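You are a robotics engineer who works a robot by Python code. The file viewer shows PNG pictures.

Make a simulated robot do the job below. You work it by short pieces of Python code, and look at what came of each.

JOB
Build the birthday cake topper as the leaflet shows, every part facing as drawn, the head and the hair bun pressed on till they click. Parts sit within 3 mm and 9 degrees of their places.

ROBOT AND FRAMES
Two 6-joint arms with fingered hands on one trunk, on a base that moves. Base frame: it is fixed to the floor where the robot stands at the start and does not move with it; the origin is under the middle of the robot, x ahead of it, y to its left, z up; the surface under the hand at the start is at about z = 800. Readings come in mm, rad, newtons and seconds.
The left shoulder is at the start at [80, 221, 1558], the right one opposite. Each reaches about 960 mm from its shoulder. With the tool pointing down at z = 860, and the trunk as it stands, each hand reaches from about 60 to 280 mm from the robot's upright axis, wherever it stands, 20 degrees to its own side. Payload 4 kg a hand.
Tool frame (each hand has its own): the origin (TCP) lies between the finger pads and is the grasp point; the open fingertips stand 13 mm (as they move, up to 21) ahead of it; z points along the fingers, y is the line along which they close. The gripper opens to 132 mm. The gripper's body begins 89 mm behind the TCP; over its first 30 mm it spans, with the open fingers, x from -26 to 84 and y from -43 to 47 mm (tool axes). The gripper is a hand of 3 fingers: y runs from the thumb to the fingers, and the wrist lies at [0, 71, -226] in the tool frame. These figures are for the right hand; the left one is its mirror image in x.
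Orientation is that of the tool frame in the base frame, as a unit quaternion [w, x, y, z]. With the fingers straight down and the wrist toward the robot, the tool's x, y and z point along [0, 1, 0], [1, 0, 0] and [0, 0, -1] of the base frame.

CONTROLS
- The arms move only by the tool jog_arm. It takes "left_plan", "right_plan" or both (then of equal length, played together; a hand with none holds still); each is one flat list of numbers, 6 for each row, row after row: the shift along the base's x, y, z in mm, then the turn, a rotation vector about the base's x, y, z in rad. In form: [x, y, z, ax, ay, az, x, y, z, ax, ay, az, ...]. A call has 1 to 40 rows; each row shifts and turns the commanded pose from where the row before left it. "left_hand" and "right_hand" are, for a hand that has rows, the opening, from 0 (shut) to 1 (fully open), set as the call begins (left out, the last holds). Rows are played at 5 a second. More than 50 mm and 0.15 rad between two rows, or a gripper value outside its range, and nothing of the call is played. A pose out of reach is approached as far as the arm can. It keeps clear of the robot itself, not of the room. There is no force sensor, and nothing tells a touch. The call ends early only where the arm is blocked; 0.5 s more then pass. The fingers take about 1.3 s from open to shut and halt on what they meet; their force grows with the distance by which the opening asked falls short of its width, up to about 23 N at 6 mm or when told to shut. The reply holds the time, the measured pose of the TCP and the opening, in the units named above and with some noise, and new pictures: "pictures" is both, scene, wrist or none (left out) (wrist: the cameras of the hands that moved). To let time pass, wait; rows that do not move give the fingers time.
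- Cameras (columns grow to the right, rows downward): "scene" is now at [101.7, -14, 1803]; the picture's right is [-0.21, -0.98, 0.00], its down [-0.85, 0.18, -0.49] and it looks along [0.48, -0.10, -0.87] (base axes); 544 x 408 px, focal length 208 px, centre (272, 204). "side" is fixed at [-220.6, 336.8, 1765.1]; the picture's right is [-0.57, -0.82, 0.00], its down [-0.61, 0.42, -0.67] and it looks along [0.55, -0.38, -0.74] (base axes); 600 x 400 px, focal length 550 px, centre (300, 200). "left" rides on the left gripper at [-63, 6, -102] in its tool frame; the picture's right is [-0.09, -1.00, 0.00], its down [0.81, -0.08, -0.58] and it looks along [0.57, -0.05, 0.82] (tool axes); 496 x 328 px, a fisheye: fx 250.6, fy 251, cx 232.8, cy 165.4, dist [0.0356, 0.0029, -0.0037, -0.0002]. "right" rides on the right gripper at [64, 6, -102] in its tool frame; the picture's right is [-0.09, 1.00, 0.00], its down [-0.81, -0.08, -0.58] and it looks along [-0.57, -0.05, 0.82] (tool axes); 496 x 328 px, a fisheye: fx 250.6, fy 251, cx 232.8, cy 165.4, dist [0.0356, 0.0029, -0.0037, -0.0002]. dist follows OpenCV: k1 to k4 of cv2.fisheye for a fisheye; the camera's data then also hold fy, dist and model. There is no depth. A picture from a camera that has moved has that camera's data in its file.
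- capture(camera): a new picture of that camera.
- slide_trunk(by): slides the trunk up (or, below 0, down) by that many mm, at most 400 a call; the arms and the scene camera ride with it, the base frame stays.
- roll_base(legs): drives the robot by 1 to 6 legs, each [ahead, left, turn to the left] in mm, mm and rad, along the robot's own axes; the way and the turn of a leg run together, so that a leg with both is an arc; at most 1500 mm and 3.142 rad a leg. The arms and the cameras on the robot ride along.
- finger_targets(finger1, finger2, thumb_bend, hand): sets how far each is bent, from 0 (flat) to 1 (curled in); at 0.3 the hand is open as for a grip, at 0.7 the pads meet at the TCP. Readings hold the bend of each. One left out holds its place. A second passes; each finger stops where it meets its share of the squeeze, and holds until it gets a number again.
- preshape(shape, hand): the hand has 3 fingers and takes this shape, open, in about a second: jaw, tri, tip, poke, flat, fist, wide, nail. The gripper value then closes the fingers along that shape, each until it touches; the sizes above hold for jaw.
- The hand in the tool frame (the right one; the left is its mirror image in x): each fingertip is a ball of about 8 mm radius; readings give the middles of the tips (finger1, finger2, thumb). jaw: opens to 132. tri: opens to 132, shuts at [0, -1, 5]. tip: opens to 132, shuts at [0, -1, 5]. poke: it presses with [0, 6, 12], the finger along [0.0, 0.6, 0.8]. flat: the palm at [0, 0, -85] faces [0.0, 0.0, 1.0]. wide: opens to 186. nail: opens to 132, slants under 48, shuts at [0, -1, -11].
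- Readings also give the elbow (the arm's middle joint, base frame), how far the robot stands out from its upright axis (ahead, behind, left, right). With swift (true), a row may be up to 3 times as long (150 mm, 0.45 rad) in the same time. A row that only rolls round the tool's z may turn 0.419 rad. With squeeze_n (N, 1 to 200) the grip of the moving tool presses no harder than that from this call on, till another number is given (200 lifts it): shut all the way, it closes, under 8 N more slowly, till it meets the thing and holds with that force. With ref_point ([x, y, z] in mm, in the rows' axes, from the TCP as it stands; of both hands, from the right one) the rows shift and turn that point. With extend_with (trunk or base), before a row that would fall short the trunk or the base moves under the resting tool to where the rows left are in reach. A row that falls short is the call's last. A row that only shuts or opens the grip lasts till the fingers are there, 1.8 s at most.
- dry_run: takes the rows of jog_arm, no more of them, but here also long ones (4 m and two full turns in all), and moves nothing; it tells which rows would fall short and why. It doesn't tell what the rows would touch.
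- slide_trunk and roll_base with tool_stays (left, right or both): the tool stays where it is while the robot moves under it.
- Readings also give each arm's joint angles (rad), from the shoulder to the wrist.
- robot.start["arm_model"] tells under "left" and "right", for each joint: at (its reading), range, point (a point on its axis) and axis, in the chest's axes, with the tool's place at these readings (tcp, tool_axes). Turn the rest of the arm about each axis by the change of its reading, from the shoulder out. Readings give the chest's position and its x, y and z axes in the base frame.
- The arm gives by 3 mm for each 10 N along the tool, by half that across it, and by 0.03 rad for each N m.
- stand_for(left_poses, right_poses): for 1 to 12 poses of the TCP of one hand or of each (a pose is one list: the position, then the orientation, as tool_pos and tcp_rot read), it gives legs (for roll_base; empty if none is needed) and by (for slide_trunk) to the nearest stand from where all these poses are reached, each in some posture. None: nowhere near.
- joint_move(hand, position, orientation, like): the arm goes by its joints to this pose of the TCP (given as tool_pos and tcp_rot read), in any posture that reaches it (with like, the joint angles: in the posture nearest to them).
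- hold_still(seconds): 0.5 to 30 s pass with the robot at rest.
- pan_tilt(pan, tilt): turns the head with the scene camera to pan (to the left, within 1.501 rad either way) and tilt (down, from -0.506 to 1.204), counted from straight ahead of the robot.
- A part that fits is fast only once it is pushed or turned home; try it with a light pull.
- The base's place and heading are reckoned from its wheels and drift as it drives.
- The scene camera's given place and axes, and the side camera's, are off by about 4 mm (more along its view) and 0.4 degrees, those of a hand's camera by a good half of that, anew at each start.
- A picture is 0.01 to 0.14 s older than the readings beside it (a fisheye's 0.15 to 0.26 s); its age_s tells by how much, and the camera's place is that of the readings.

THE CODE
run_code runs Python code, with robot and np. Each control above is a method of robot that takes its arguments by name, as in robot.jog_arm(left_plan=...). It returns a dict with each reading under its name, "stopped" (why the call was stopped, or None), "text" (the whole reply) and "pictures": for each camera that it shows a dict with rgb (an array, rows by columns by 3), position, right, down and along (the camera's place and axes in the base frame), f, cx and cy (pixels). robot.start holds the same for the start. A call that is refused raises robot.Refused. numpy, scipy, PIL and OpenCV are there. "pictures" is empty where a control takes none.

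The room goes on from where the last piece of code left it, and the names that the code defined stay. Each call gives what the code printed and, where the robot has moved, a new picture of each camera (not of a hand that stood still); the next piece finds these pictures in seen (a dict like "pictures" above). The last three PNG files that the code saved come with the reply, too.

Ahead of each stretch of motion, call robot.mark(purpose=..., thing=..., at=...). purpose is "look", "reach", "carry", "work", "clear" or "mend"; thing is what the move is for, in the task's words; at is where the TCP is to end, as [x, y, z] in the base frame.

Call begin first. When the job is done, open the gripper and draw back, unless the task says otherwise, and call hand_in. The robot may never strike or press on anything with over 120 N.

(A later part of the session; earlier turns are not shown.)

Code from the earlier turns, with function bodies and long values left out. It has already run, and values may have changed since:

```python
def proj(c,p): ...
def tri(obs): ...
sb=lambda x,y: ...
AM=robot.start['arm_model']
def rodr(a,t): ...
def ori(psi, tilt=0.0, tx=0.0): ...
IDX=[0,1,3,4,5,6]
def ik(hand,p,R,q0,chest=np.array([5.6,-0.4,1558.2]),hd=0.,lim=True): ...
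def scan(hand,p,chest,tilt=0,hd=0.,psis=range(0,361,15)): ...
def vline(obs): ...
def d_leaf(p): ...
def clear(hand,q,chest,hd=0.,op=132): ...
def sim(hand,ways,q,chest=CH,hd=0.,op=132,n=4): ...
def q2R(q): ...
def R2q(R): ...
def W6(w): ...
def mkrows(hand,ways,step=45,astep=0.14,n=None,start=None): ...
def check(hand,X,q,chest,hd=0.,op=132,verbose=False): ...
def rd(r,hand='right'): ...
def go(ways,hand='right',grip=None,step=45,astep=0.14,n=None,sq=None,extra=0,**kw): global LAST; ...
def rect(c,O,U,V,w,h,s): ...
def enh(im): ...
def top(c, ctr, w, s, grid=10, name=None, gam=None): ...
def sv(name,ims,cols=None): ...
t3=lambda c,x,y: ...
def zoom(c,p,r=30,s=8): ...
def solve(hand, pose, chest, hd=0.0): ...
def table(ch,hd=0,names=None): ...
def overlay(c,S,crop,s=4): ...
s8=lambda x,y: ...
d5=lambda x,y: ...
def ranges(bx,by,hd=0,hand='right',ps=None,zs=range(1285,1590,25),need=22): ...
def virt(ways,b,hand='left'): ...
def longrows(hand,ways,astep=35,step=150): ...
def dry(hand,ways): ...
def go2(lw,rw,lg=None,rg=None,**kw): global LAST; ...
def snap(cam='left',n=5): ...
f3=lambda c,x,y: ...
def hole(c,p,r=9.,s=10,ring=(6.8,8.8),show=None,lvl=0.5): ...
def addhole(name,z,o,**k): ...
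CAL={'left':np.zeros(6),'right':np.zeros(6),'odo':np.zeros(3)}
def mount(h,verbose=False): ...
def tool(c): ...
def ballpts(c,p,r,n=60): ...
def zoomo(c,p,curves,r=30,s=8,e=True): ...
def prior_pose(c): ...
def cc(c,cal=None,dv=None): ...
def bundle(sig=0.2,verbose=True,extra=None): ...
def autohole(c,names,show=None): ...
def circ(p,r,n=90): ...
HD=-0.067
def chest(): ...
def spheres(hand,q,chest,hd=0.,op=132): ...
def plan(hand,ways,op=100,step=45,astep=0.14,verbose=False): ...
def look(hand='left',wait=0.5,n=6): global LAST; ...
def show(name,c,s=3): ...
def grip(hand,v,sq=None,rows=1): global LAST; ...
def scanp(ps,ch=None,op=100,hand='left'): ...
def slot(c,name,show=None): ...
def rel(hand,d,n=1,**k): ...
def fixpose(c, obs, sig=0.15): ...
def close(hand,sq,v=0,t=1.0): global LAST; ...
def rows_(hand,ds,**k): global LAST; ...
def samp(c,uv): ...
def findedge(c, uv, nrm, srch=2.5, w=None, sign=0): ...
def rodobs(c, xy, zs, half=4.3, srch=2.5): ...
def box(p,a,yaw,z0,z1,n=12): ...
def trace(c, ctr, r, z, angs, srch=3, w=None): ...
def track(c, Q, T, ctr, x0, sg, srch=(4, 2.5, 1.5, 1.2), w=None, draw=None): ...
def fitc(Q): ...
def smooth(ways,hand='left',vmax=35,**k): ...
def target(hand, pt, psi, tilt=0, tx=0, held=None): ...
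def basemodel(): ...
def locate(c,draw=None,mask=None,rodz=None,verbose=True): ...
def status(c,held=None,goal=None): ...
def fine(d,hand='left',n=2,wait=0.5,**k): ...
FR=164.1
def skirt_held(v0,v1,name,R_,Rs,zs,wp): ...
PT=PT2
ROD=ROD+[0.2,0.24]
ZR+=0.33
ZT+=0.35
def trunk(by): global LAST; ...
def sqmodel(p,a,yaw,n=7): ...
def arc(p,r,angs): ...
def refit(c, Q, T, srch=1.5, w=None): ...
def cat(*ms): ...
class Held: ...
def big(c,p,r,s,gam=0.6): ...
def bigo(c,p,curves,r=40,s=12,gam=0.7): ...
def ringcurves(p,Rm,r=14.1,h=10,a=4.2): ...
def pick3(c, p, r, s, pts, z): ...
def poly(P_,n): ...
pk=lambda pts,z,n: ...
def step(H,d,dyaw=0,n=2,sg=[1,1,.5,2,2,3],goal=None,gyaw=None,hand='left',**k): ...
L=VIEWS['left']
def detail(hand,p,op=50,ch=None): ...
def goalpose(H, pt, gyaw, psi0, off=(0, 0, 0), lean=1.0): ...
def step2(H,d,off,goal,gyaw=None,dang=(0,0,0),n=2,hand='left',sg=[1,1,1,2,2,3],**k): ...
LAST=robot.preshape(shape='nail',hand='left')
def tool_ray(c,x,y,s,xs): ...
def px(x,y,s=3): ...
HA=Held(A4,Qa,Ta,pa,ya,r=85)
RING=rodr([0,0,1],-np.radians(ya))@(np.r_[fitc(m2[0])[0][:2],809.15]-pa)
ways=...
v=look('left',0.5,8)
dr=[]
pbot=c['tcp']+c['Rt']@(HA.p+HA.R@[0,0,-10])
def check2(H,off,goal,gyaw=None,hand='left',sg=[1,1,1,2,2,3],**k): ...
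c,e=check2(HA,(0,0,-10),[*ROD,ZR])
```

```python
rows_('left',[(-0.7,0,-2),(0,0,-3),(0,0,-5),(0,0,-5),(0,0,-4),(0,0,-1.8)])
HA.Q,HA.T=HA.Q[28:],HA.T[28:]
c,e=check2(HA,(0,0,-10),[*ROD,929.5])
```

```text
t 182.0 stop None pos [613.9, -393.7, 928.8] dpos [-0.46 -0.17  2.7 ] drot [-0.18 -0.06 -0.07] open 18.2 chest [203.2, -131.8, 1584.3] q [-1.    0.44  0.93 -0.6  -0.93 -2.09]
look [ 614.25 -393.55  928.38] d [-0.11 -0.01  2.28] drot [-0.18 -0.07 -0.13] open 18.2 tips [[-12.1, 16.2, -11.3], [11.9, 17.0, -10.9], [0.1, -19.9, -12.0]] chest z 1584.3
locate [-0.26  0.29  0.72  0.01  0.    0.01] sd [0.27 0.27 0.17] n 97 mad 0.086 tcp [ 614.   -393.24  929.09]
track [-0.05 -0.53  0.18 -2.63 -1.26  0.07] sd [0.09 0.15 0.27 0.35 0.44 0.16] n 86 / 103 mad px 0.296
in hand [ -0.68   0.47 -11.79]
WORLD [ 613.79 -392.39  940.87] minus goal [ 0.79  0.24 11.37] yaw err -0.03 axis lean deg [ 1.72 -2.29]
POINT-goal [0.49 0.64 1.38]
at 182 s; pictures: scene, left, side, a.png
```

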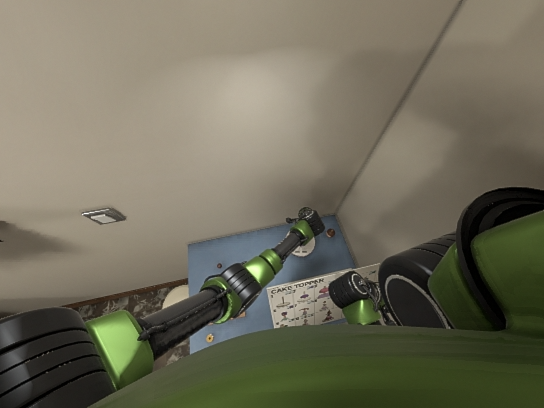

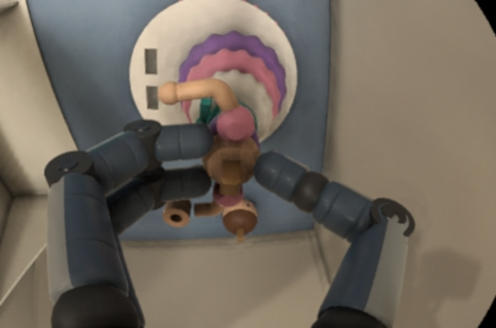

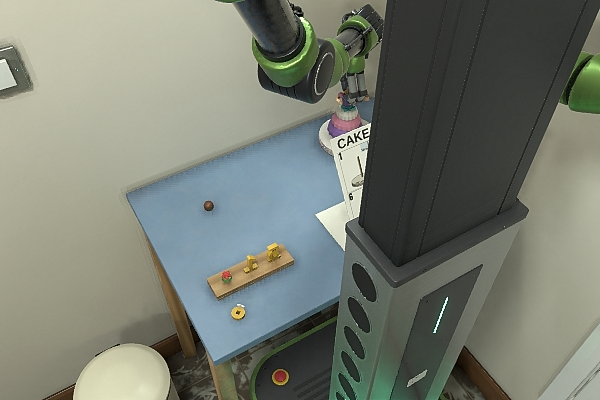

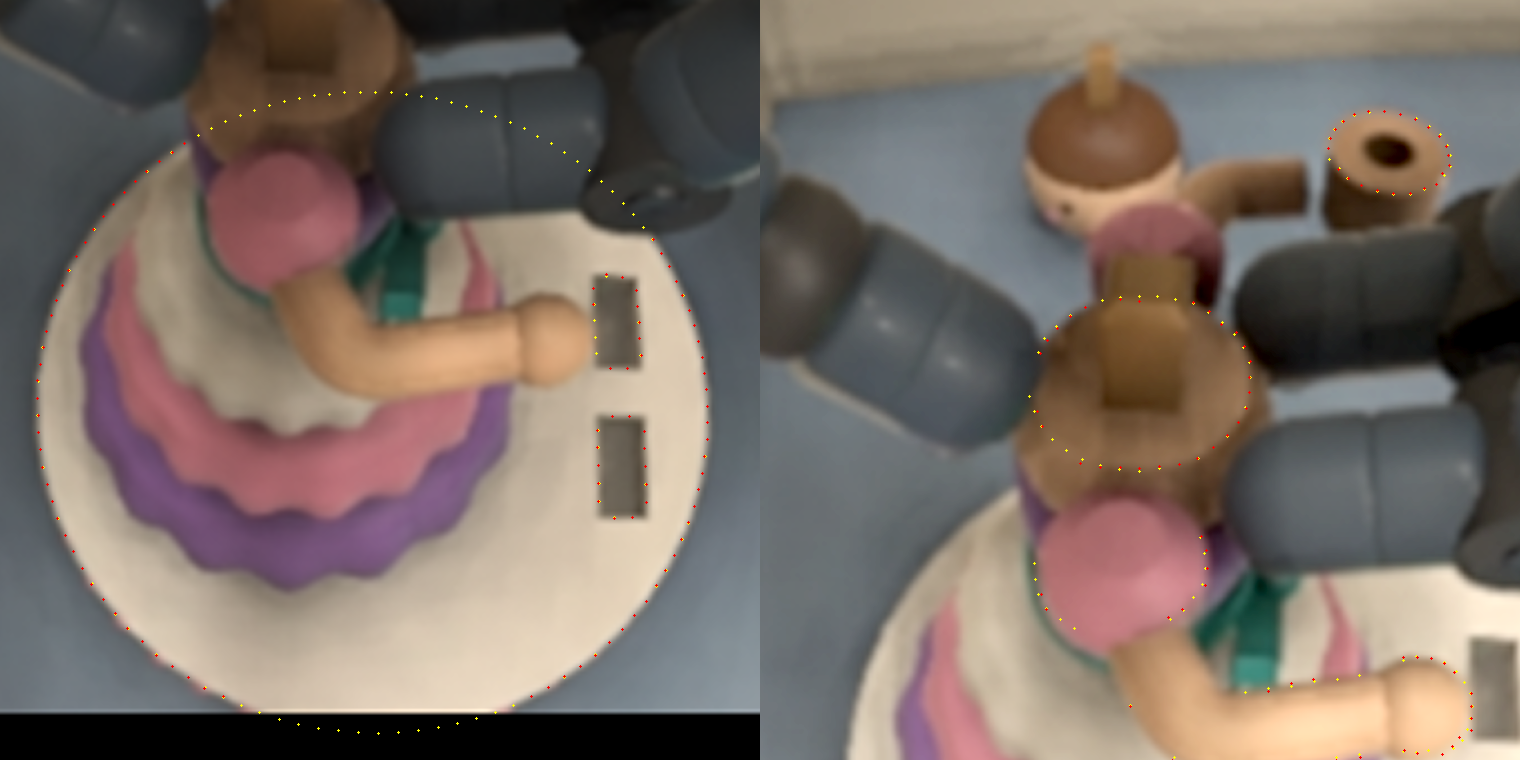

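```python
robot.mark(purpose='clear',thing='arms',at=[614,-393,975])
grip('left',0.31,sq=20,rows=2)
v=look('left',0.5,8);dr=[];c=locate(v,dr);A9=v
HA.see(v,None,sg=[2,2,2,3,3,3]);HA.world(c,[*ROD,939.5]);Rw=c['Rt']@HA.R;print('ring',c['tcp']+c['Rt']@HA.p+Rw@RING,'nominal',np.r_[ROD,939.5]+rodr([0,0,1],np.radians(FR))@RING)
sv('a.png',[dr[0],HA.im])
ph=np.array([593,-554,820.])
ims=[]
for i,v_ in enumerate(L):
    k=cc(v_);D=np.linalg.norm(ph-k['position']);u=proj(k,ph)
    if 20<u[0]<476 and 20<u[1]<308 and D<360: print(i,round(D),u.round(),k['position'].round(),'dv' in v_)
```

```text
t 183.8 stop None pos [613.1, -394.4, 927.7] dpos [-1.26 -0.87  1.6 ] drot [-0.09  0.01 -0.07] open 40.0 chest [203.2, -131.2, 1584.4] q [-1.    0.44  0.93 -0.6  -0.93 -2.09]
[[-11.7, 28.5, -10.2], [11.9, 27.7, -10.5], [0.3, -29.3, -12.1]] [0.62, 0.62, 0.48]
look [ 613.96 -393.89  927.6 ] d [-0.41 -0.36  1.5 ] drot [-0.12 -0.01 -0.13] open 40.0 tips [[-11.7, 28.5, -10.2], [11.9, 27.7, -10.5], [0.3, -29.3, -12.1]] chest z 1584.4
locate [ 0.25  0.52  0.93  0.01 -0.01  0.01] sd [0.28 0.28 0.17] n 101 mad 0.092 tcp [ 614.24 -393.36  928.52]
track [ 0.64 -0.58  0.15 -1.62 -0.84 -0.02] sd [0.09 0.11 0.22 0.34 0.41 0.13] n 90 / 103 mad px 0.318
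in hand [ -0.54   1.15 -11.76]
WORLD [ 613.35 -392.47  940.28] minus goal [0.35 0.16 0.78] yaw err -0.13 axis lean deg [ 1.34 -1.35]
ring [ 576.98 -420.92  940.46] nominal [ 576.7  -421.17  939.5 ]
12 343 [246. 192.] [ 635. -331. 1078.] True
13 343 [249. 194.] [ 632. -330. 1076.] True
14 340 [248. 194.] [ 633. -331. 1074.] True
15 336 [247. 198.] [ 634. -330. 1067.] True
16 313 [249. 214.] [ 633. -331. 1036.] True
17 277 [251. 254.] [ 633. -330.  978.] True
18 277 [250. 254.] [ 634. -330.  978.] True
22 344 [250. 194.] [ 630. -329. 1077.] True
23 338 [250. 197.] [ 630. -330. 1070.] True
24 276 [253. 254.] [ 631. -330.  978.] True
25 276 [253. 254.] [ 631. -330.  978.] True
28 345 [247. 192.] [ 633. -330. 1079.] True
29 343 [246. 195.] [ 635. -328. 1075.] True
30 336 [246. 198.] [ 634. -329. 1066.] True
31 286 [250. 243.] [ 633. -329.  992.] True
32 286 [249. 243.] [ 633. -329.  992.] True
43 308 [379.  44.] [ 675. -415. 1082.] True
44 306 [378.  48.] [ 676. -416. 1080.] True
45 300 [381.  49.] [ 677. -417. 1074.] True
46 256 [411.  61.] [ 676. -416. 1019.] True
47 256 [411.  62.] [ 677. -417. 1018.] True
52 342 [182. 180.] [ 600. -333. 1081.] True
53 343 [183. 184.] [ 597. -329. 1079.] True
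54 341 [183. 183.] [ 598. -331. 1078.] True
55 336 [182. 186.] [ 598. -330. 1071.] True
56 321 [179. 197.] [ 597. -331. 1051.] True
57 305 [175. 210.] [ 597. -331. 1028.] True
58 304 [176. 210.] [ 597. -331. 1026.] True
65 334 [240. 199.] [ 625. -327. 1063.] True
66 332 [240. 201.] [ 626. -327. 1059.] True
67 326 [239. 205.] [ 626. -327. 1052.] True
68 312 [239. 216.] [ 626. -328. 1032.] True
69 311 [239. 216.] [ 627. -328. 1031.] True
at 184 s; pictures: scene, left, side, a.png
```

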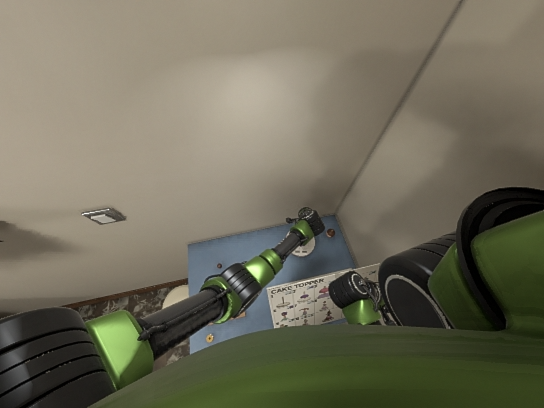

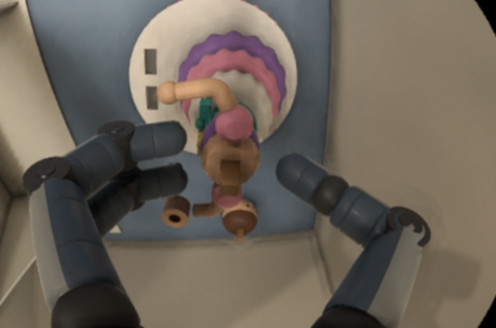

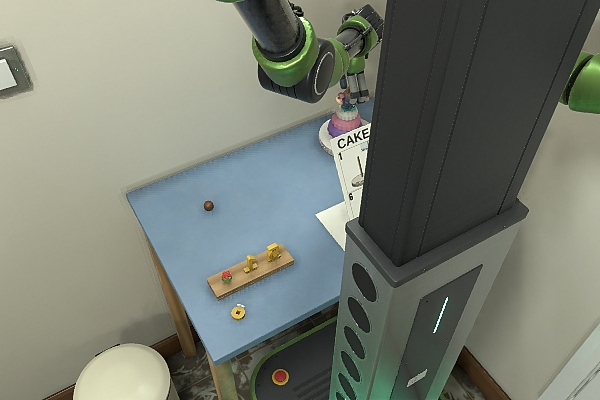

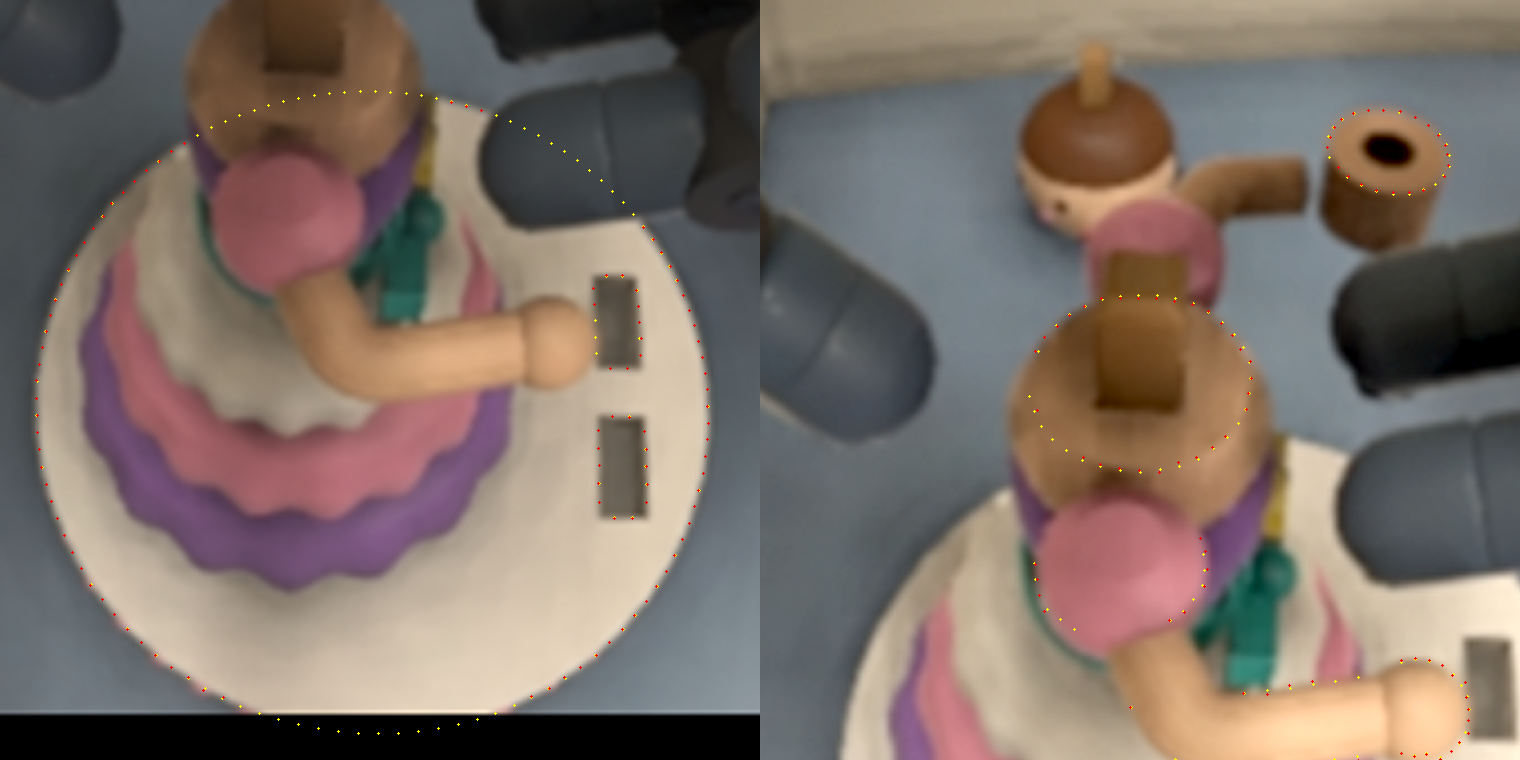

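```python
ids=[25,47,58,69,32,18];ph=np.array([593,-554,826.])
sv('a.png',[big(cc(L[i]),ph,32,8,gam=.8)[::-1,::-1] for i in ids],3)
```

```text
at 184 s; pictures: a.png
```

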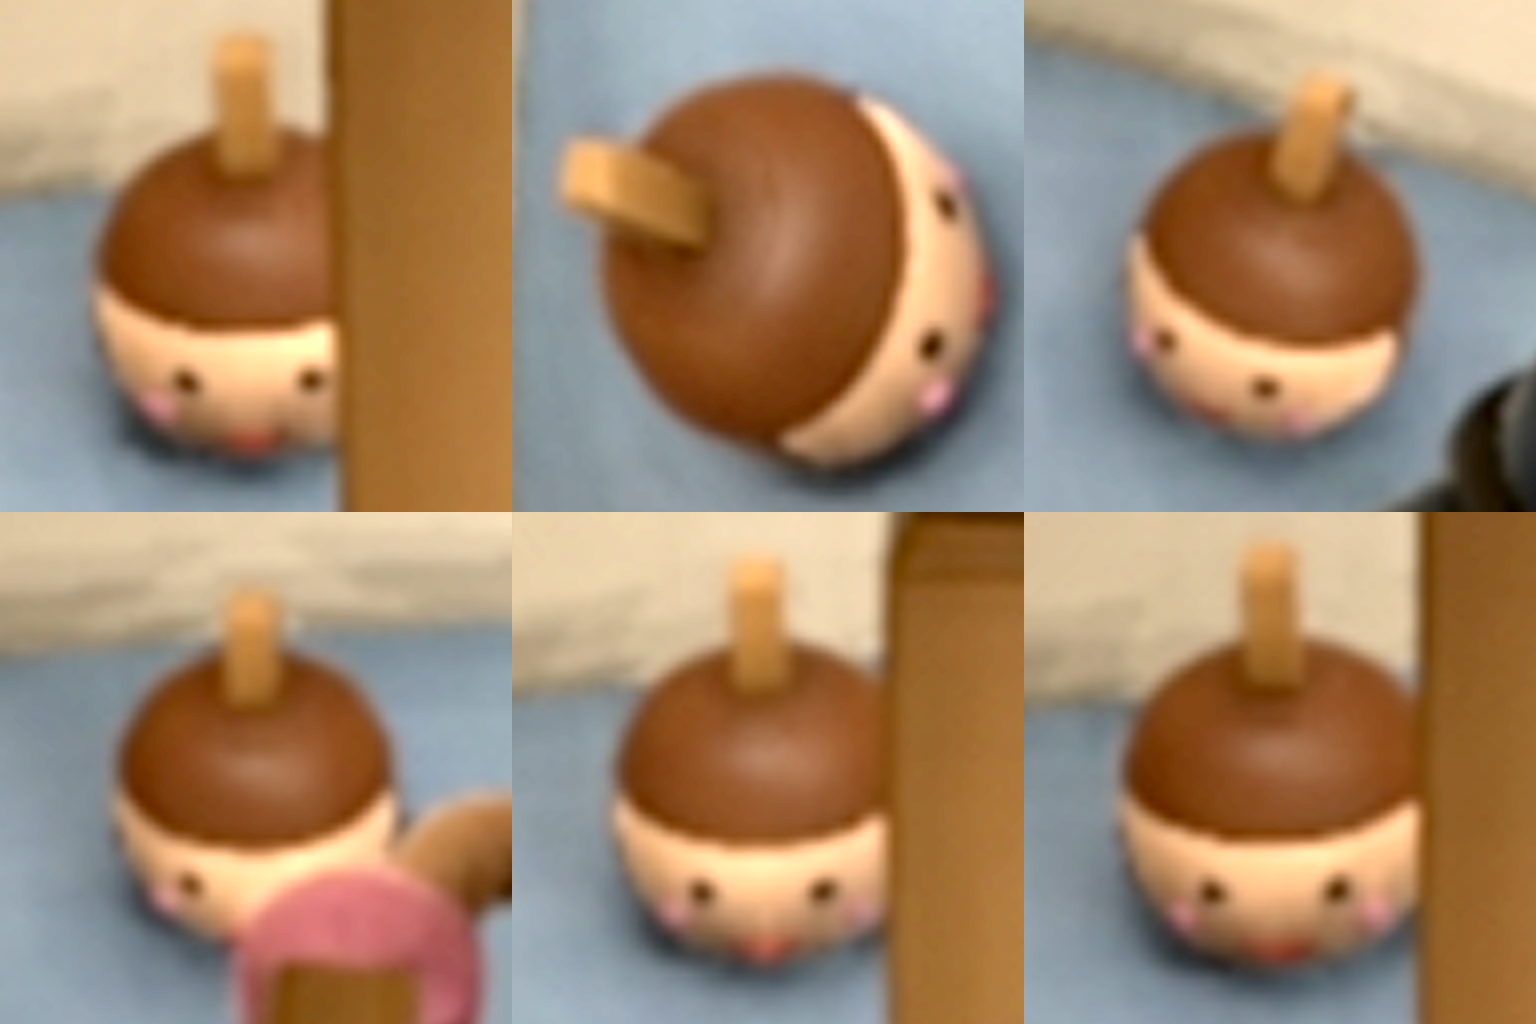

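```python
def zp(c,p,r,s,x,y):
    u,v=proj(c,p);n=int(2*r*s);return u-r+(n-1-x)/s,v-r+(n-1-y)/s
pk={25:[(186,382),(311,379),(242,48)],47:[(420,346),(434,206),(73,175)],58:[(139,341),(241,388),(300,92)],32:[(189,380),(311,378),(245,60)],18:[(188,380),(313,378),(244,46)]}
F=[]
for j in range(3):
    p,res=tri([(cc(L[i]),*zp(cc(L[i]),ph,32,8,*pk[i][j])) for i in pk]);F.append(p);print(p,res)
d=F[0]-F[1];print('face dir',np.degrees(np.arctan2(d[1],d[0]))+90,np.linalg.norm(d));m=(F[0]+F[1])/2-F[2];print(m,np.degrees(np.arctan2(m[1],m[0])))
hx=F[2][:2]
sv('a.png',[bigo(cc(L[i]),ph,[(ballpts(cc(L[i]),np.r_[hx,819.5],20),(255,255,0)),(box(hx,3.4,78,839,F[2][2]),(255,0,0)),(circ([*hx,ZT],10),(0,255,0))],32,8,gam=.8) for i in (47,58,32)],3)
```

```text
[ 605.9  -536.63  820.13] [[0.0, -0.0], [-0.1, 0.1], [-0.2, 0.2], [-0.1, -0.0], [0.2, -0.2]]
[ 590.26 -532.96  819.91] [[-0.1, -0.1], [0.1, 0.2], [0.1, 0.1], [0.1, -0.0], [0.1, -0.1]]
[ 592.95 -554.74  856.85] [[0.0, 0.0], [0.0, 0.3], [-0.1, 0.2], [0.1, -0.0], [0.0, -0.3]]
face dir 76.80333645201775 16.068751340323892
[  5.13  19.95 -36.83] 75.56686861038652
at 184 s; pictures: a.png
```

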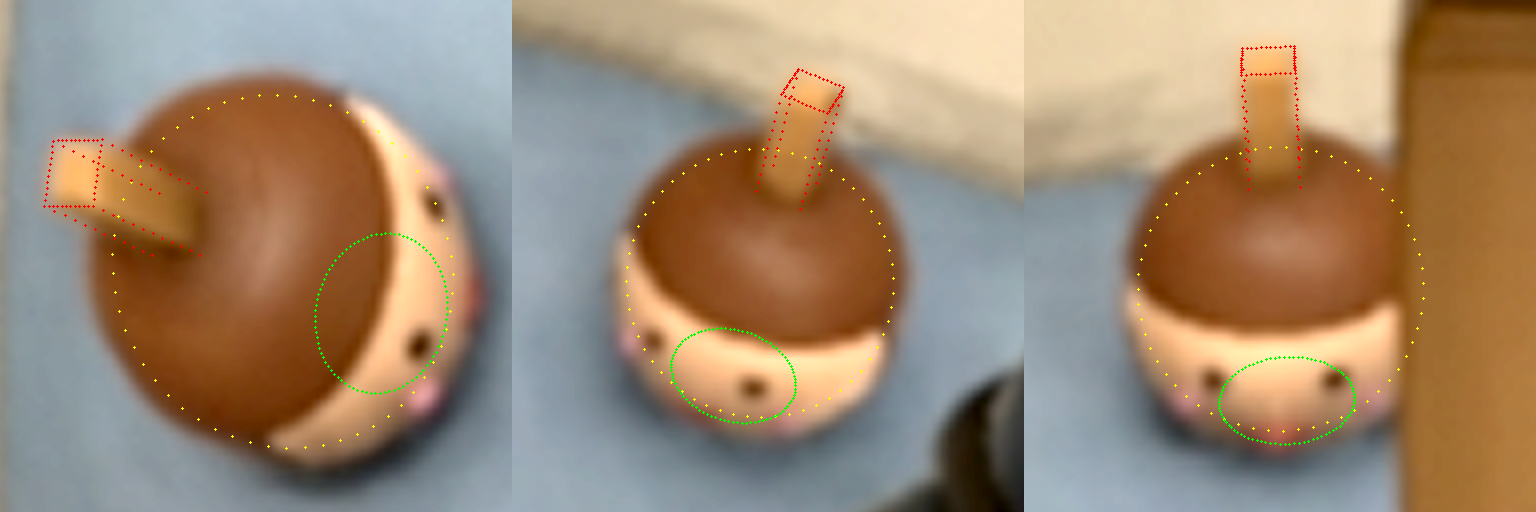

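```python
PT['head']=np.array([592.95,-554.74,819.7])
def solve2(hand,p,q0,ch=None):
    ch=chest() if ch is None else ch
    q,e=ik(hand,np.array(p[:3],float),ori(*p[3:]),q0,ch,HD,lim=False)
    rg=np.array(AM[hand]['range']);m=np.minimum(q-rg[:,0],rg[:,1]-q)[IDX];m[2]=min(m[2],q[3]-0.35)
    S=spheres(hand,q,ch,HD,60);w=((737+0.062*S[:,1]-S[:,0])*0.998-S[:,3]);w2=((S[:,1]+625+0.062*(S[:,0]-697))*0.998-S[:,3]);lf=(d_leaf(S[:,:3])-S[:,3]).min()
    print(np.round(p),'e',round(e),'m',round(m.min(),2),IDX[m.argmin()],'back',w.min().round(),w.argmin(),'right',w2.min().round(),w2.argmin(),'leaf',round(lf),q[IDX]);return q
qr=np.array([-0.4,0,0,1.3,-0.7,-1.5,-1.3])
for ps,t,tx in [(50,0,0),(40,0,0),(30,0,0),(20,0,0),(40,10,0),(30,10,0),(30,10,-5),(30,15,0),(20,15,-8),(40,15,0)]:
    solve2('right',[593,-554.7,824,ps,t,tx],qr);solve2('right',[613,-392.6,985,ps+88,t,tx],np.array([0,0,0,1.6,-0.5,-1.2,-2.2]))
print(len(spheres('right',qr,chest())))
```

```text
[ 593. -555.  824.   50.    0.    0.] e 0 m 0.56 5 back 13.0 18 right -2.0 26 leaf 52 [ 0.3   0.18  0.97 -0.66 -1.45 -1.06]
[ 613. -393.  985.  138.    0.    0.] e 0 m 0.66 3 back 36.0 26 right 154.0 21 leaf 90 [-0.11 -0.23  1.91 -0.5  -1.19 -2.3 ]
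[ 593. -555.  824.   40.    0.    0.] e 0 m 0.48 5 back 4.0 18 right 6.0 26 leaf 58 [ 0.31  0.22  0.92 -0.6  -1.53 -0.93]
[ 613. -393.  985.  128.    0.    0.] e 0 m 0.68 3 back 43.0 26 right 163.0 21 leaf 86 [-0.13 -0.2   1.88 -0.58 -1.29 -2.12]
[ 593. -555.  824.   30.    0.    0.] e 0 m 0.42 5 back -4.0 18 right 14.0 26 leaf 65 [ 0.33  0.25  0.87 -0.54 -1.59 -0.8 ]
[ 613. -393.  985.  118.    0.    0.] e 0 m 0.6 5 back 52.0 26 right 158.0 26 leaf 82 [-0.15 -0.17  1.86 -0.64 -1.41 -1.96]
[ 593. -555.  824.   20.    0.    0.] e 0 m 0.36 5 back -9.0 18 right 20.0 20 leaf 72 [ 0.35  0.29  0.81 -0.46 -1.64 -0.67]
[ 613. -393.  985.  108.    0.    0.] e 0 m 0.49 5 back 55.0 20 right 153.0 26 leaf 79 [-0.16 -0.14  1.83 -0.68 -1.52 -1.81]
[ 593. -555.  824.   40.   10.    0.] e 0 m 0.54 5 back 31.0 18 right 11.0 26 leaf 40 [ 0.26  0.11  1.05 -0.67 -1.47 -0.79]
[ 613. -393.  985.  128.   10.    0.] e 0 m 0.62 3 back 49.0 26 right 151.0 21 leaf 101 [-0.05 -0.29  1.94 -0.48 -1.12 -2.09]
[ 593. -555.  824.   30.   10.    0.] e 0 m 0.45 5 back 18.0 18 right 21.0 26 leaf 47 [ 0.27  0.16  0.99 -0.61 -1.55 -0.65]
[ 613. -393.  985.  118.   10.    0.] e 0 m 0.64 3 back 59.0 26 right 154.0 26 leaf 97 [-0.1  -0.27  1.93 -0.58 -1.23 -1.89]
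[ 593. -555.  824.   30.   10.   -5.] e 0 m 0.51 5 back 35.0 18 right 18.0 26 leaf 40 [ 0.31  0.1   1.07 -0.57 -1.49 -0.7 ]
[ 613. -393.  985.  118.   10.   -5.] e 0 m 0.64 3 back 56.0 26 right 151.0 26 leaf 94 [-0.03 -0.25  1.93 -0.47 -1.25 -1.99]
[ 593. -555.  824.   30.   15.    0.] e 0 m 0.48 5 back 29.0 18 right 24.0 26 leaf 40 [ 0.23  0.12  1.03 -0.65 -1.53 -0.57]
[ 613. -393.  985.  118.   15.    0.] e 0 m 0.61 3 back 62.0 26 right 152.0 26 leaf 101 [-0.06 -0.31  1.95 -0.55 -1.13 -1.86]
[ 593. -555.  824.   20.   15.   -8.] e 0 m 0.5 5 back 44.0 25 right 30.0 26 leaf 36 [ 0.29  0.07  1.11 -0.54 -1.5  -0.5 ]
[ 613. -393.  985.  108.   15.   -8.] e 0 m 0.62 3 back 68.0 26 right 145.0 26 leaf 98 [-0.   -0.27  1.94 -0.45 -1.25 -1.82]
[ 593. -555.  824.   40.   15.    0.] e 0 m 0.57 5 back 44.0 18 right 14.0 26 leaf 33 [ 0.24  0.07  1.09 -0.71 -1.44 -0.7 ]
[ 613. -393.  985.  128.   15.    0.] e 0 m 0.6 3 back 52.0 26 right 145.0 21 leaf 102 [-0.   -0.33  1.96 -0.42 -1.02 -2.09]
27
at 184 s; pictures: none, as the robot has not moved
```

```python
rw=[[290,-480,1122,82,-14,2],[420,-500,1122,62,0,-12],[535,-530,1020,42,8,-14],[583,-547,910,31,10,-5],[589.5,-550,862,30,10,-3]]
plan('right',rw,op=66,verbose=True)
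lw=[[614,-393.3,966,-195.6,0,0],[590,-330,985,-186,0,0],[520,-120,960,-140,0,0],[400,50,900,-85,0,-6],[325,108,855,-56,0,-5],[309.5,113.6,830,-52,0,0]]
plan('left',lw,op=40,verbose=True)
```

```text
[ 223. -471. 1087.   91.  -26.   12.] [-0.14 -0.98  2.45 -0.93 -1.83 -1.82] 0.1 [354.  60. 123.]
[ 249. -474. 1107.   88.  -21.    8.] [ 0.24 -0.92  2.54 -0.89 -1.64 -2.05] 0.0 [335.  52. 116.]
[ 278. -478. 1120.   84.  -16.    4.] [ 0.42 -0.82  2.59 -0.8  -1.64 -2.17] 3.3 [316.  45. 101.]
[ 309. -483. 1122.   79.  -12.   -0.] [ 0.51 -0.71  2.59 -0.71 -1.71 -2.2 ] 1.4 [295.  39.  76.]
[ 343. -488. 1122.   74.   -7.   -5.] [ 0.57 -0.59  2.56 -0.63 -1.8  -2.17] 0.1 [274.  34.  59.]
[ 379. -493. 1122.   69.   -4.   -9.] [ 0.59 -0.49  2.52 -0.56 -1.88 -2.09] 0.0 [253.  31.  46.]
[ 414. -499. 1122.   63.   -1.  -12.] [ 0.58 -0.41  2.48 -0.53 -1.94 -1.98] 0.0 [232.  28.  49.]
[ 447. -506. 1114.   58.    2.  -13.] [ 0.54 -0.35  2.42 -0.52 -1.96 -1.83] 0.0 [208.  27.  60.]
[ 481. -514. 1088.   52.    5.  -13.] [ 0.49 -0.31  2.3  -0.51 -1.93 -1.64] 0.0 [180.  25.  73.]
[ 511. -523. 1053.   47.    7.  -14.] [ 0.45 -0.27  2.16 -0.49 -1.86 -1.46] 0.0 [147.  23.  79.]
[ 536. -530. 1018.   42.    8.  -14.] [ 0.42 -0.22  2.02 -0.49 -1.81 -1.3 ] 0.0 [120.  21.  84.]
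[ 557. -537.  983.   37.    9.  -12.] [ 0.38 -0.17  1.86 -0.52 -1.78 -1.14] 0.0 [95. 22. 84.]
[ 574. -543.  944.   33.   10.   -8.] [ 0.32 -0.09  1.66 -0.56 -1.77 -0.98] 0.0 [72. 23. 66.]
[ 584. -548.  904.   31.   10.   -5.] [ 0.29 -0.01  1.46 -0.58 -1.72 -0.85] 0.0 [49. 24. 52.]
[ 590. -550.  862.   30.   10.   -3.] [ 0.28  0.06  1.25 -0.58 -1.64 -0.75] 0.0 [37. 24. 44.]
14 rows; clear [37. 21. 44.] err 3.3 q [ 0.28  0.06  1.25 -0.58 -1.64 -0.75] | right hand would fall short: row 1, 2, 3, 4, 5, 6, 7, 8, 9, 10 (row 1: the arm would meet the robot's body; short by 4.0 mm and 0.017 rad; another posture of the arm reaches the last pose; with extend_with the robot looks for a place from which the rows are in
[ 614. -394.  926. -196.   -0.   -0.] [-1.    0.45  0.89 -0.6  -0.91 -2.08] 0.2 [ 26. 182. 102.]
[ 614. -393.  968. -196.    0.    0.] [-1.    0.41  1.08 -0.56 -1.04 -2.17] 0.1 [ 27. 183. 104.]
[ 599. -354.  983. -190.    0.    0.] [-1.    0.29  1.31 -0.57 -1.18 -2.14] 0.1 [ 43. 218.  98.]
[ 584. -311.  985. -183.    0.    0.] [-0.99  0.18  1.46 -0.6  -1.28 -2.06] 0.0 [ 61. 251.  98.]
[ 571. -273.  983. -175.    0.    0.] [-0.98  0.1   1.56 -0.63 -1.37 -1.97] 0.0 [ 76. 279. 106.]
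[ 560. -235.  979. -168.    0.    0.] [-0.97  0.02  1.64 -0.66 -1.44 -1.87] 0.0 [ 91. 307.  95.]
[ 549. -199.  974. -159.    0.    0.] [-0.95 -0.06  1.71 -0.68 -1.51 -1.77] 0.0 [108. 334.  86.]
[ 538. -164.  968. -151.    0.    0.] [-0.93 -0.12  1.76 -0.69 -1.58 -1.67] 0.0 [126. 359.  79.]
[ 525. -132.  962. -143.    0.    0.] [-0.91 -0.18  1.8  -0.7  -1.64 -1.57] 0.0 [145. 382.  73.]
[ 511. -103.  956. -135.    0.   -0.] [-0.89 -0.24  1.84 -0.69 -1.69 -1.46] 0.0 [167. 403.  70.]
[ 496.  -75.  950. -128.    0.   -1.] [-0.86 -0.3   1.87 -0.66 -1.74 -1.36] 0.0 [191. 426.  73.]
[ 480.  -49.  942. -120.    0.   -2.] [-0.82 -0.36  1.89 -0.63 -1.76 -1.26] 0.0 [213. 450.  80.]
[ 463.  -24.  933. -112.    0.   -3.] [-0.77 -0.42  1.91 -0.58 -1.77 -1.16] 0.0 [231. 476.  86.]
[ 445.   -1.  924. -104.    0.   -4.] [-0.71 -0.48  1.93 -0.54 -1.77 -1.06] 0.0 [250. 501.  95.]
[427.  21. 915. -96.   0.  -5.] [-0.65 -0.54  1.93 -0.49 -1.75 -0.96] 0.0 [264. 525. 106.]
[409.  41. 905. -89.   0.  -6.] [-0.59 -0.59  1.93 -0.45 -1.73 -0.87] 0.0 [277. 546. 119.]
[390.  60. 895. -81.   0.  -6.] [-0.53 -0.63  1.92 -0.42 -1.71 -0.78] 0.0 [291. 565. 133.]
[370.  78. 885. -72.   0.  -6.] [-0.45 -0.68  1.9  -0.39 -1.68 -0.7 ] 0.1 [305. 583. 148.]
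[349.  94. 874. -64.   0.  -6.] [-0.35 -0.71  1.87 -0.37 -1.64 -0.64] 0.1 [320. 600. 163.]
[329. 106. 858. -57.   0.  -5.] [-0.25 -0.73  1.82 -0.37 -1.59 -0.6 ] 0.1 [335. 612. 176.]
[310. 114. 830. -52.   0.  -0.] [-0.35 -0.68  1.69 -0.31 -1.65 -0.41] 0.1 [338. 606. 166.]
20 rows; clear [ 26. 182.  70.] err 0.2 q [-0.35 -0.68  1.69 -0.31 -1.65 -0.41] | every row is in reach
at 184 s; pictures: scene, side
```

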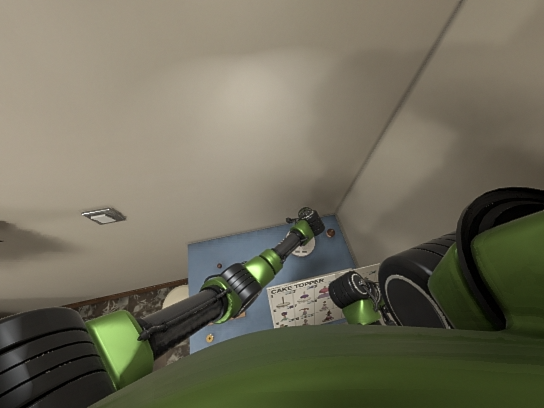

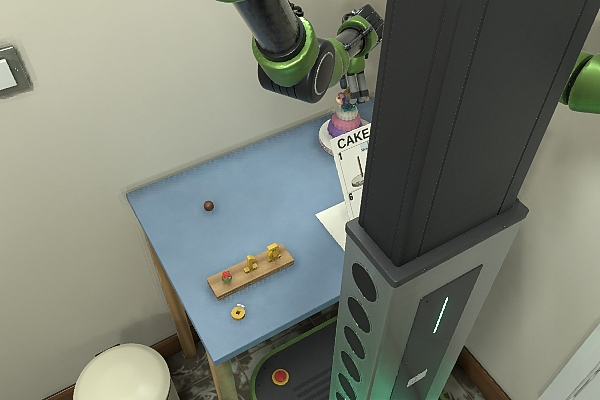

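```python
rw=[[290,-452,1098,92,-17,8],[400,-440,1108,88,-4,-2],[490,-462,1095,71,5,-9],[552,-518,1010,46,9,-12],[583,-547,910,31,10,-5],[589.5,-550,862,30,10,-3]]
plan('right',rw,op=66,verbose=True)
def both(lw,rw,lop=40,rop=66):
    n=max(len(mkrows('left',lw)[0]),len(mkrows('right',rw)[0]));a,Xa=mkrows('left',lw,n=n);b,Xb=mkrows('right',rw,n=n)
    ql=np.array(LAST['left_joint angles']);qr=np.array(LAST['right_joint angles']);o=[]
    for xa,xb in zip(Xa,Xb):
        ql,_=ik('left',xa[:3],ori(*xa[3:]),ql,chest(),HD);qr,_=ik('right',xb[:3],ori(*xb[3:]),qr,chest(),HD)
        A=spheres('left',ql,chest(),HD,lop);B=spheres('right',qr,chest(),HD,rop)
        o.append((np.linalg.norm(A[:,None,:3]-B[None,:,:3],axis=2)-A[:,None,3]-B[None,:,3]).min())
    print(n,len(a),len(b),'gap between arms',np.round(o));print(robot.dry_run(left_plan=a.ravel().tolist(),right_plan=b.ravel().tolist())['text'].split('\n')[0][:400])
both(lw,rw)
```

```text
[ 223. -471. 1087.   91.  -26.   12.] [-0.14 -0.98  2.45 -0.93 -1.83 -1.82] 0.1 [354.  60. 123.]
[ 263. -458. 1094.   92.  -20.   10.] [-0.2  -0.91  2.49 -0.89 -1.89 -1.8 ] 0.1 [333.  73. 102.]
[ 304. -450. 1100.   92.  -15.    7.] [-0.13 -0.83  2.52 -0.86 -1.86 -1.84] 0.1 [308.  80.  70.]
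[ 348. -444. 1105.   91.  -10.    3.] [-0.03 -0.72  2.53 -0.79 -1.84 -1.9 ] 0.2 [280.  85.  43.]
[ 390. -440. 1108.   89.   -5.   -1.] [ 0.05 -0.62  2.52 -0.71 -1.84 -1.92] 0.1 [253.  87.  39.]
[ 428. -442. 1107.   85.   -1.   -4.] [ 0.12 -0.52  2.49 -0.65 -1.85 -1.9 ] 0.1 [227.  84.  55.]
[ 463. -451. 1102.   78.    3.   -7.] [ 0.19 -0.44  2.43 -0.6  -1.86 -1.82] 0.0 [201.  77.  77.]
[ 491. -462. 1095.   71.    5.   -9.] [ 0.23 -0.36  2.36 -0.57 -1.88 -1.72] 0.0 [178.  69.  96.]
[ 513. -477. 1078.   63.    7.  -10.] [ 0.27 -0.31  2.27 -0.56 -1.87 -1.6 ] 0.0 [159.  58. 105.]
[ 531. -496. 1051.   56.    8.  -11.] [ 0.31 -0.27  2.16 -0.54 -1.84 -1.47] 0.0 [134.  45.  97.]
[ 547. -513. 1020.   48.    9.  -12.] [ 0.34 -0.22  2.02 -0.53 -1.8  -1.33] 0.0 [113.  35.  91.]
[ 562. -528.  986.   41.    9.  -11.] [ 0.34 -0.17  1.88 -0.53 -1.77 -1.17] 0.0 [93. 28. 85.]
[ 575. -540.  946.   34.   10.   -8.] [ 0.31 -0.09  1.68 -0.56 -1.76 -0.99] 0.0 [72. 25. 66.]
[ 584. -548.  904.   31.   10.   -5.] [ 0.29 -0.01  1.46 -0.58 -1.72 -0.85] 0.0 [50. 24. 53.]
[ 590. -550.  862.   30.   10.   -3.] [ 0.28  0.06  1.25 -0.58 -1.64 -0.75] 0.0 [37. 24. 44.]
14 rows; clear [37. 24. 39.] err 0.2 q [ 0.28  0.06  1.25 -0.58 -1.64 -0.75] | every row is in reach
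20 20 20 gap between arms [127. 111.  94.  79.  76.  87. 107. 123. 149. 177. 194. 208. 223. 239. 252. 264. 277. 294. 312. 327. 334.]
every row is in reach
at 184 s; pictures: scene, side
```

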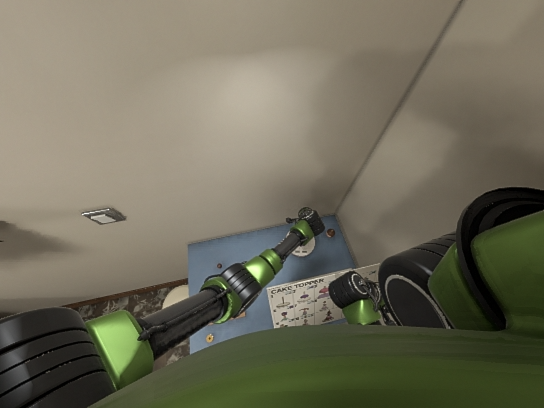

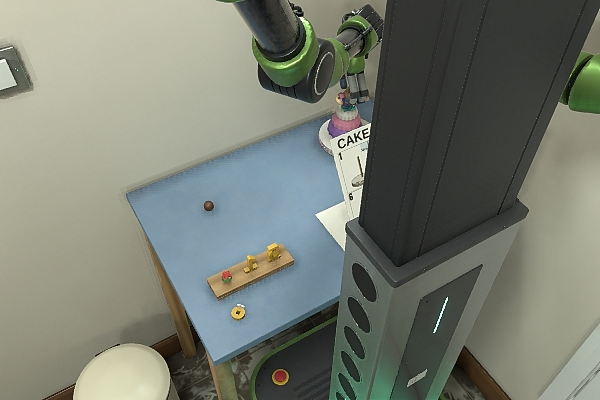

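```python
robot.mark(purpose='reach',thing='head',at=[593,-555,824])
go2(lw,rw,None,0.48)
H0=look('right',0.5,8);C0=look('left',0,8);show('a.png',H0,2);show('b.png',C0,2)
c=cc(H0);sv('c.png',[bigo(c,PT['head']+[0,0,8],[(ballpts(c,PT['head'],22),(255,255,0)),(box(hx,3.3,76,841,856.85),(255,0,0)),(np.array(F),(0,255,0))],r=60,s=8)])
print(CAL)
```

```text
t 189.1 stop None pos [308.5, 115.4, 834.2] dpos [-1.   1.8  4.2] drot [-0.14 -0.29 -0.55] open 40.0 chest [203.4, -131.7, 1583.7] q [-0.38 -0.7   1.71 -0.29 -1.65 -0.39]
t 189.1 stop None pos [587.2, -550.9, 864.0] dpos [-2.3 -0.9  2. ] drot [-0.12 -0.   -0.15] open 63.0 chest [203.4, -131.7, 1583.7] q [ 0.29  0.04  1.28 -0.59 -1.64 -0.76]
look [ 586.97 -550.9   863.51] d [-2.53 -0.9   1.51] drot [-0.07 -0.03 -0.14] open 63.0 tips [[12.3, 39.3, 4.8], [-11.6, 39.6, 5.5], [-0.1, -40.8, 3.9]] chest z 1583.7
look [309.25 114.16 832.36] d [-0.25  0.56  2.36] drot [-0.23 -0.12 -0.64] open 40.0 tips [[-12.1, 29.1, -10.2], [11.9, 27.7, -10.5], [0.3, -29.3, -12.1]] chest z 1583.7
{'left': array([ 0.07, -1.04, -3.05, -0.17,  0.16, -0.07]), 'right': array([ 0.28,  0.9 , -0.84, -0.17,  0.01,  0.01]), 'odo': array([-0.92,  0.44,  0.04])}
at 190 s; pictures: scene, right, left, side, a.png, b.png, c.png
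```

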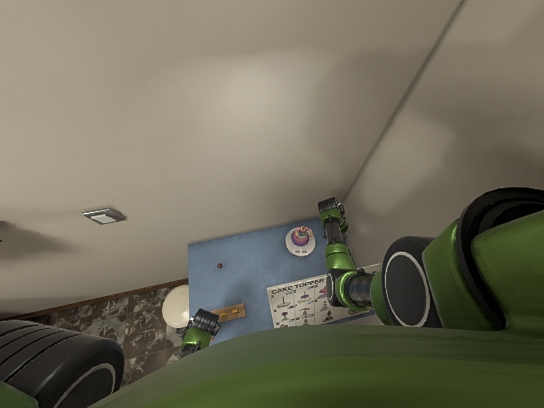

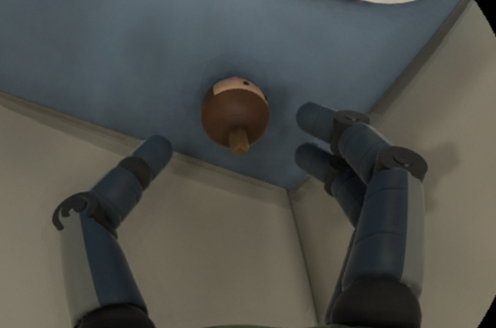

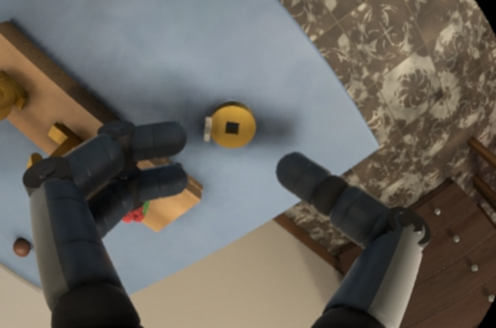

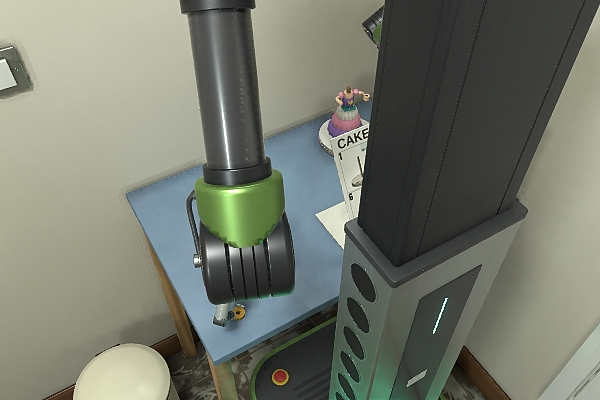

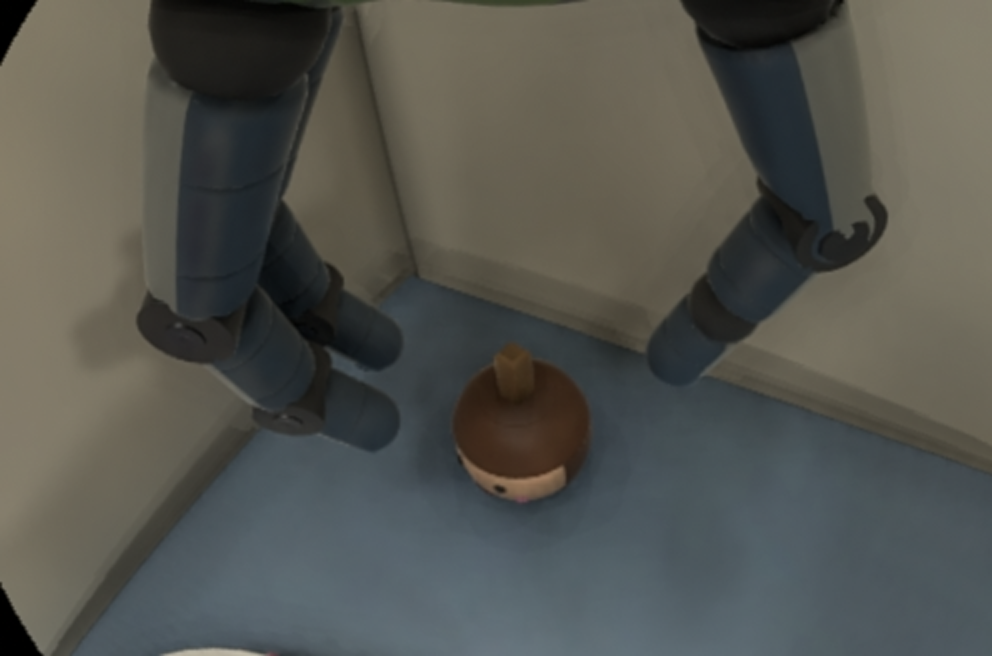

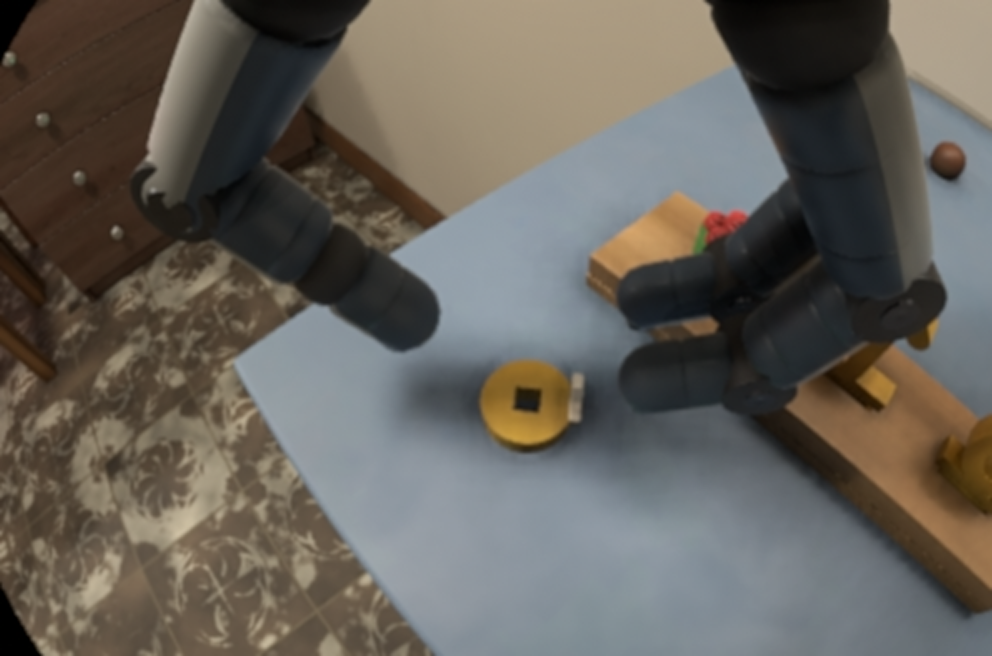

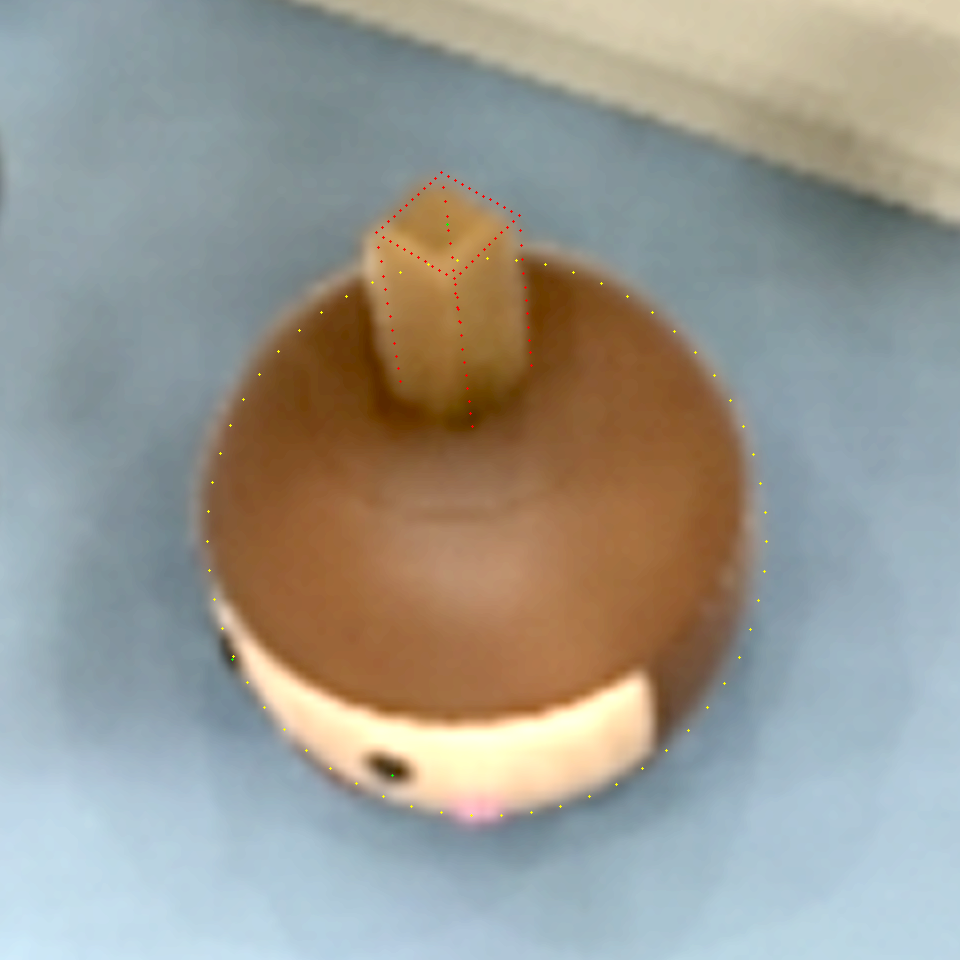

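```python
Gp=target('right',[592.9,-554.4,820.2],30,10,-3,held=np.array([0,0.7,4.5]));Gp[:3]-=[-1.5,-0.6,1.3];print(Gp)
go([Gp],'right',n=4)
H1=look('right',0.5,10);c=cc(H1);show('a.png',H1,2)
sv('c.png',[bigo(c,PT['head']+[0,0,8],[(ballpts(c,PT['head'],22),(255,255,0)),(box(hx,3.3,76,841,856.85),(255,0,0)),(np.array(F),(0,255,0))],r=75,s=7)])
print(c['Rt'].T@(PT['head']-c['tcp']))
```

```text
[ 593.2  -553.6   823.29   30.     10.     -3.  ]
t 191.0 stop None pos [591.1, -555.4, 823.9] dpos [-2.1  -1.8   0.61] drot [-0.12 -0.   -0.15] open 63.0 chest [203.9, -129.6, 1583.7] q [ 0.29  0.11  1.07 -0.59 -1.52 -0.69]
look [ 590.72 -554.6   822.87] d [-2.48 -1.   -0.42] drot [ 0.01 -0.06 -0.19] open 63.0 tips [[12.3, 39.3, 4.8], [-11.6, 39.6, 5.5], [-0.1, -40.8, 3.9]] chest z 1583.7
[-0.66  1.68  3.43]
at 192 s; pictures: scene, right, side, a.png, c.png
```

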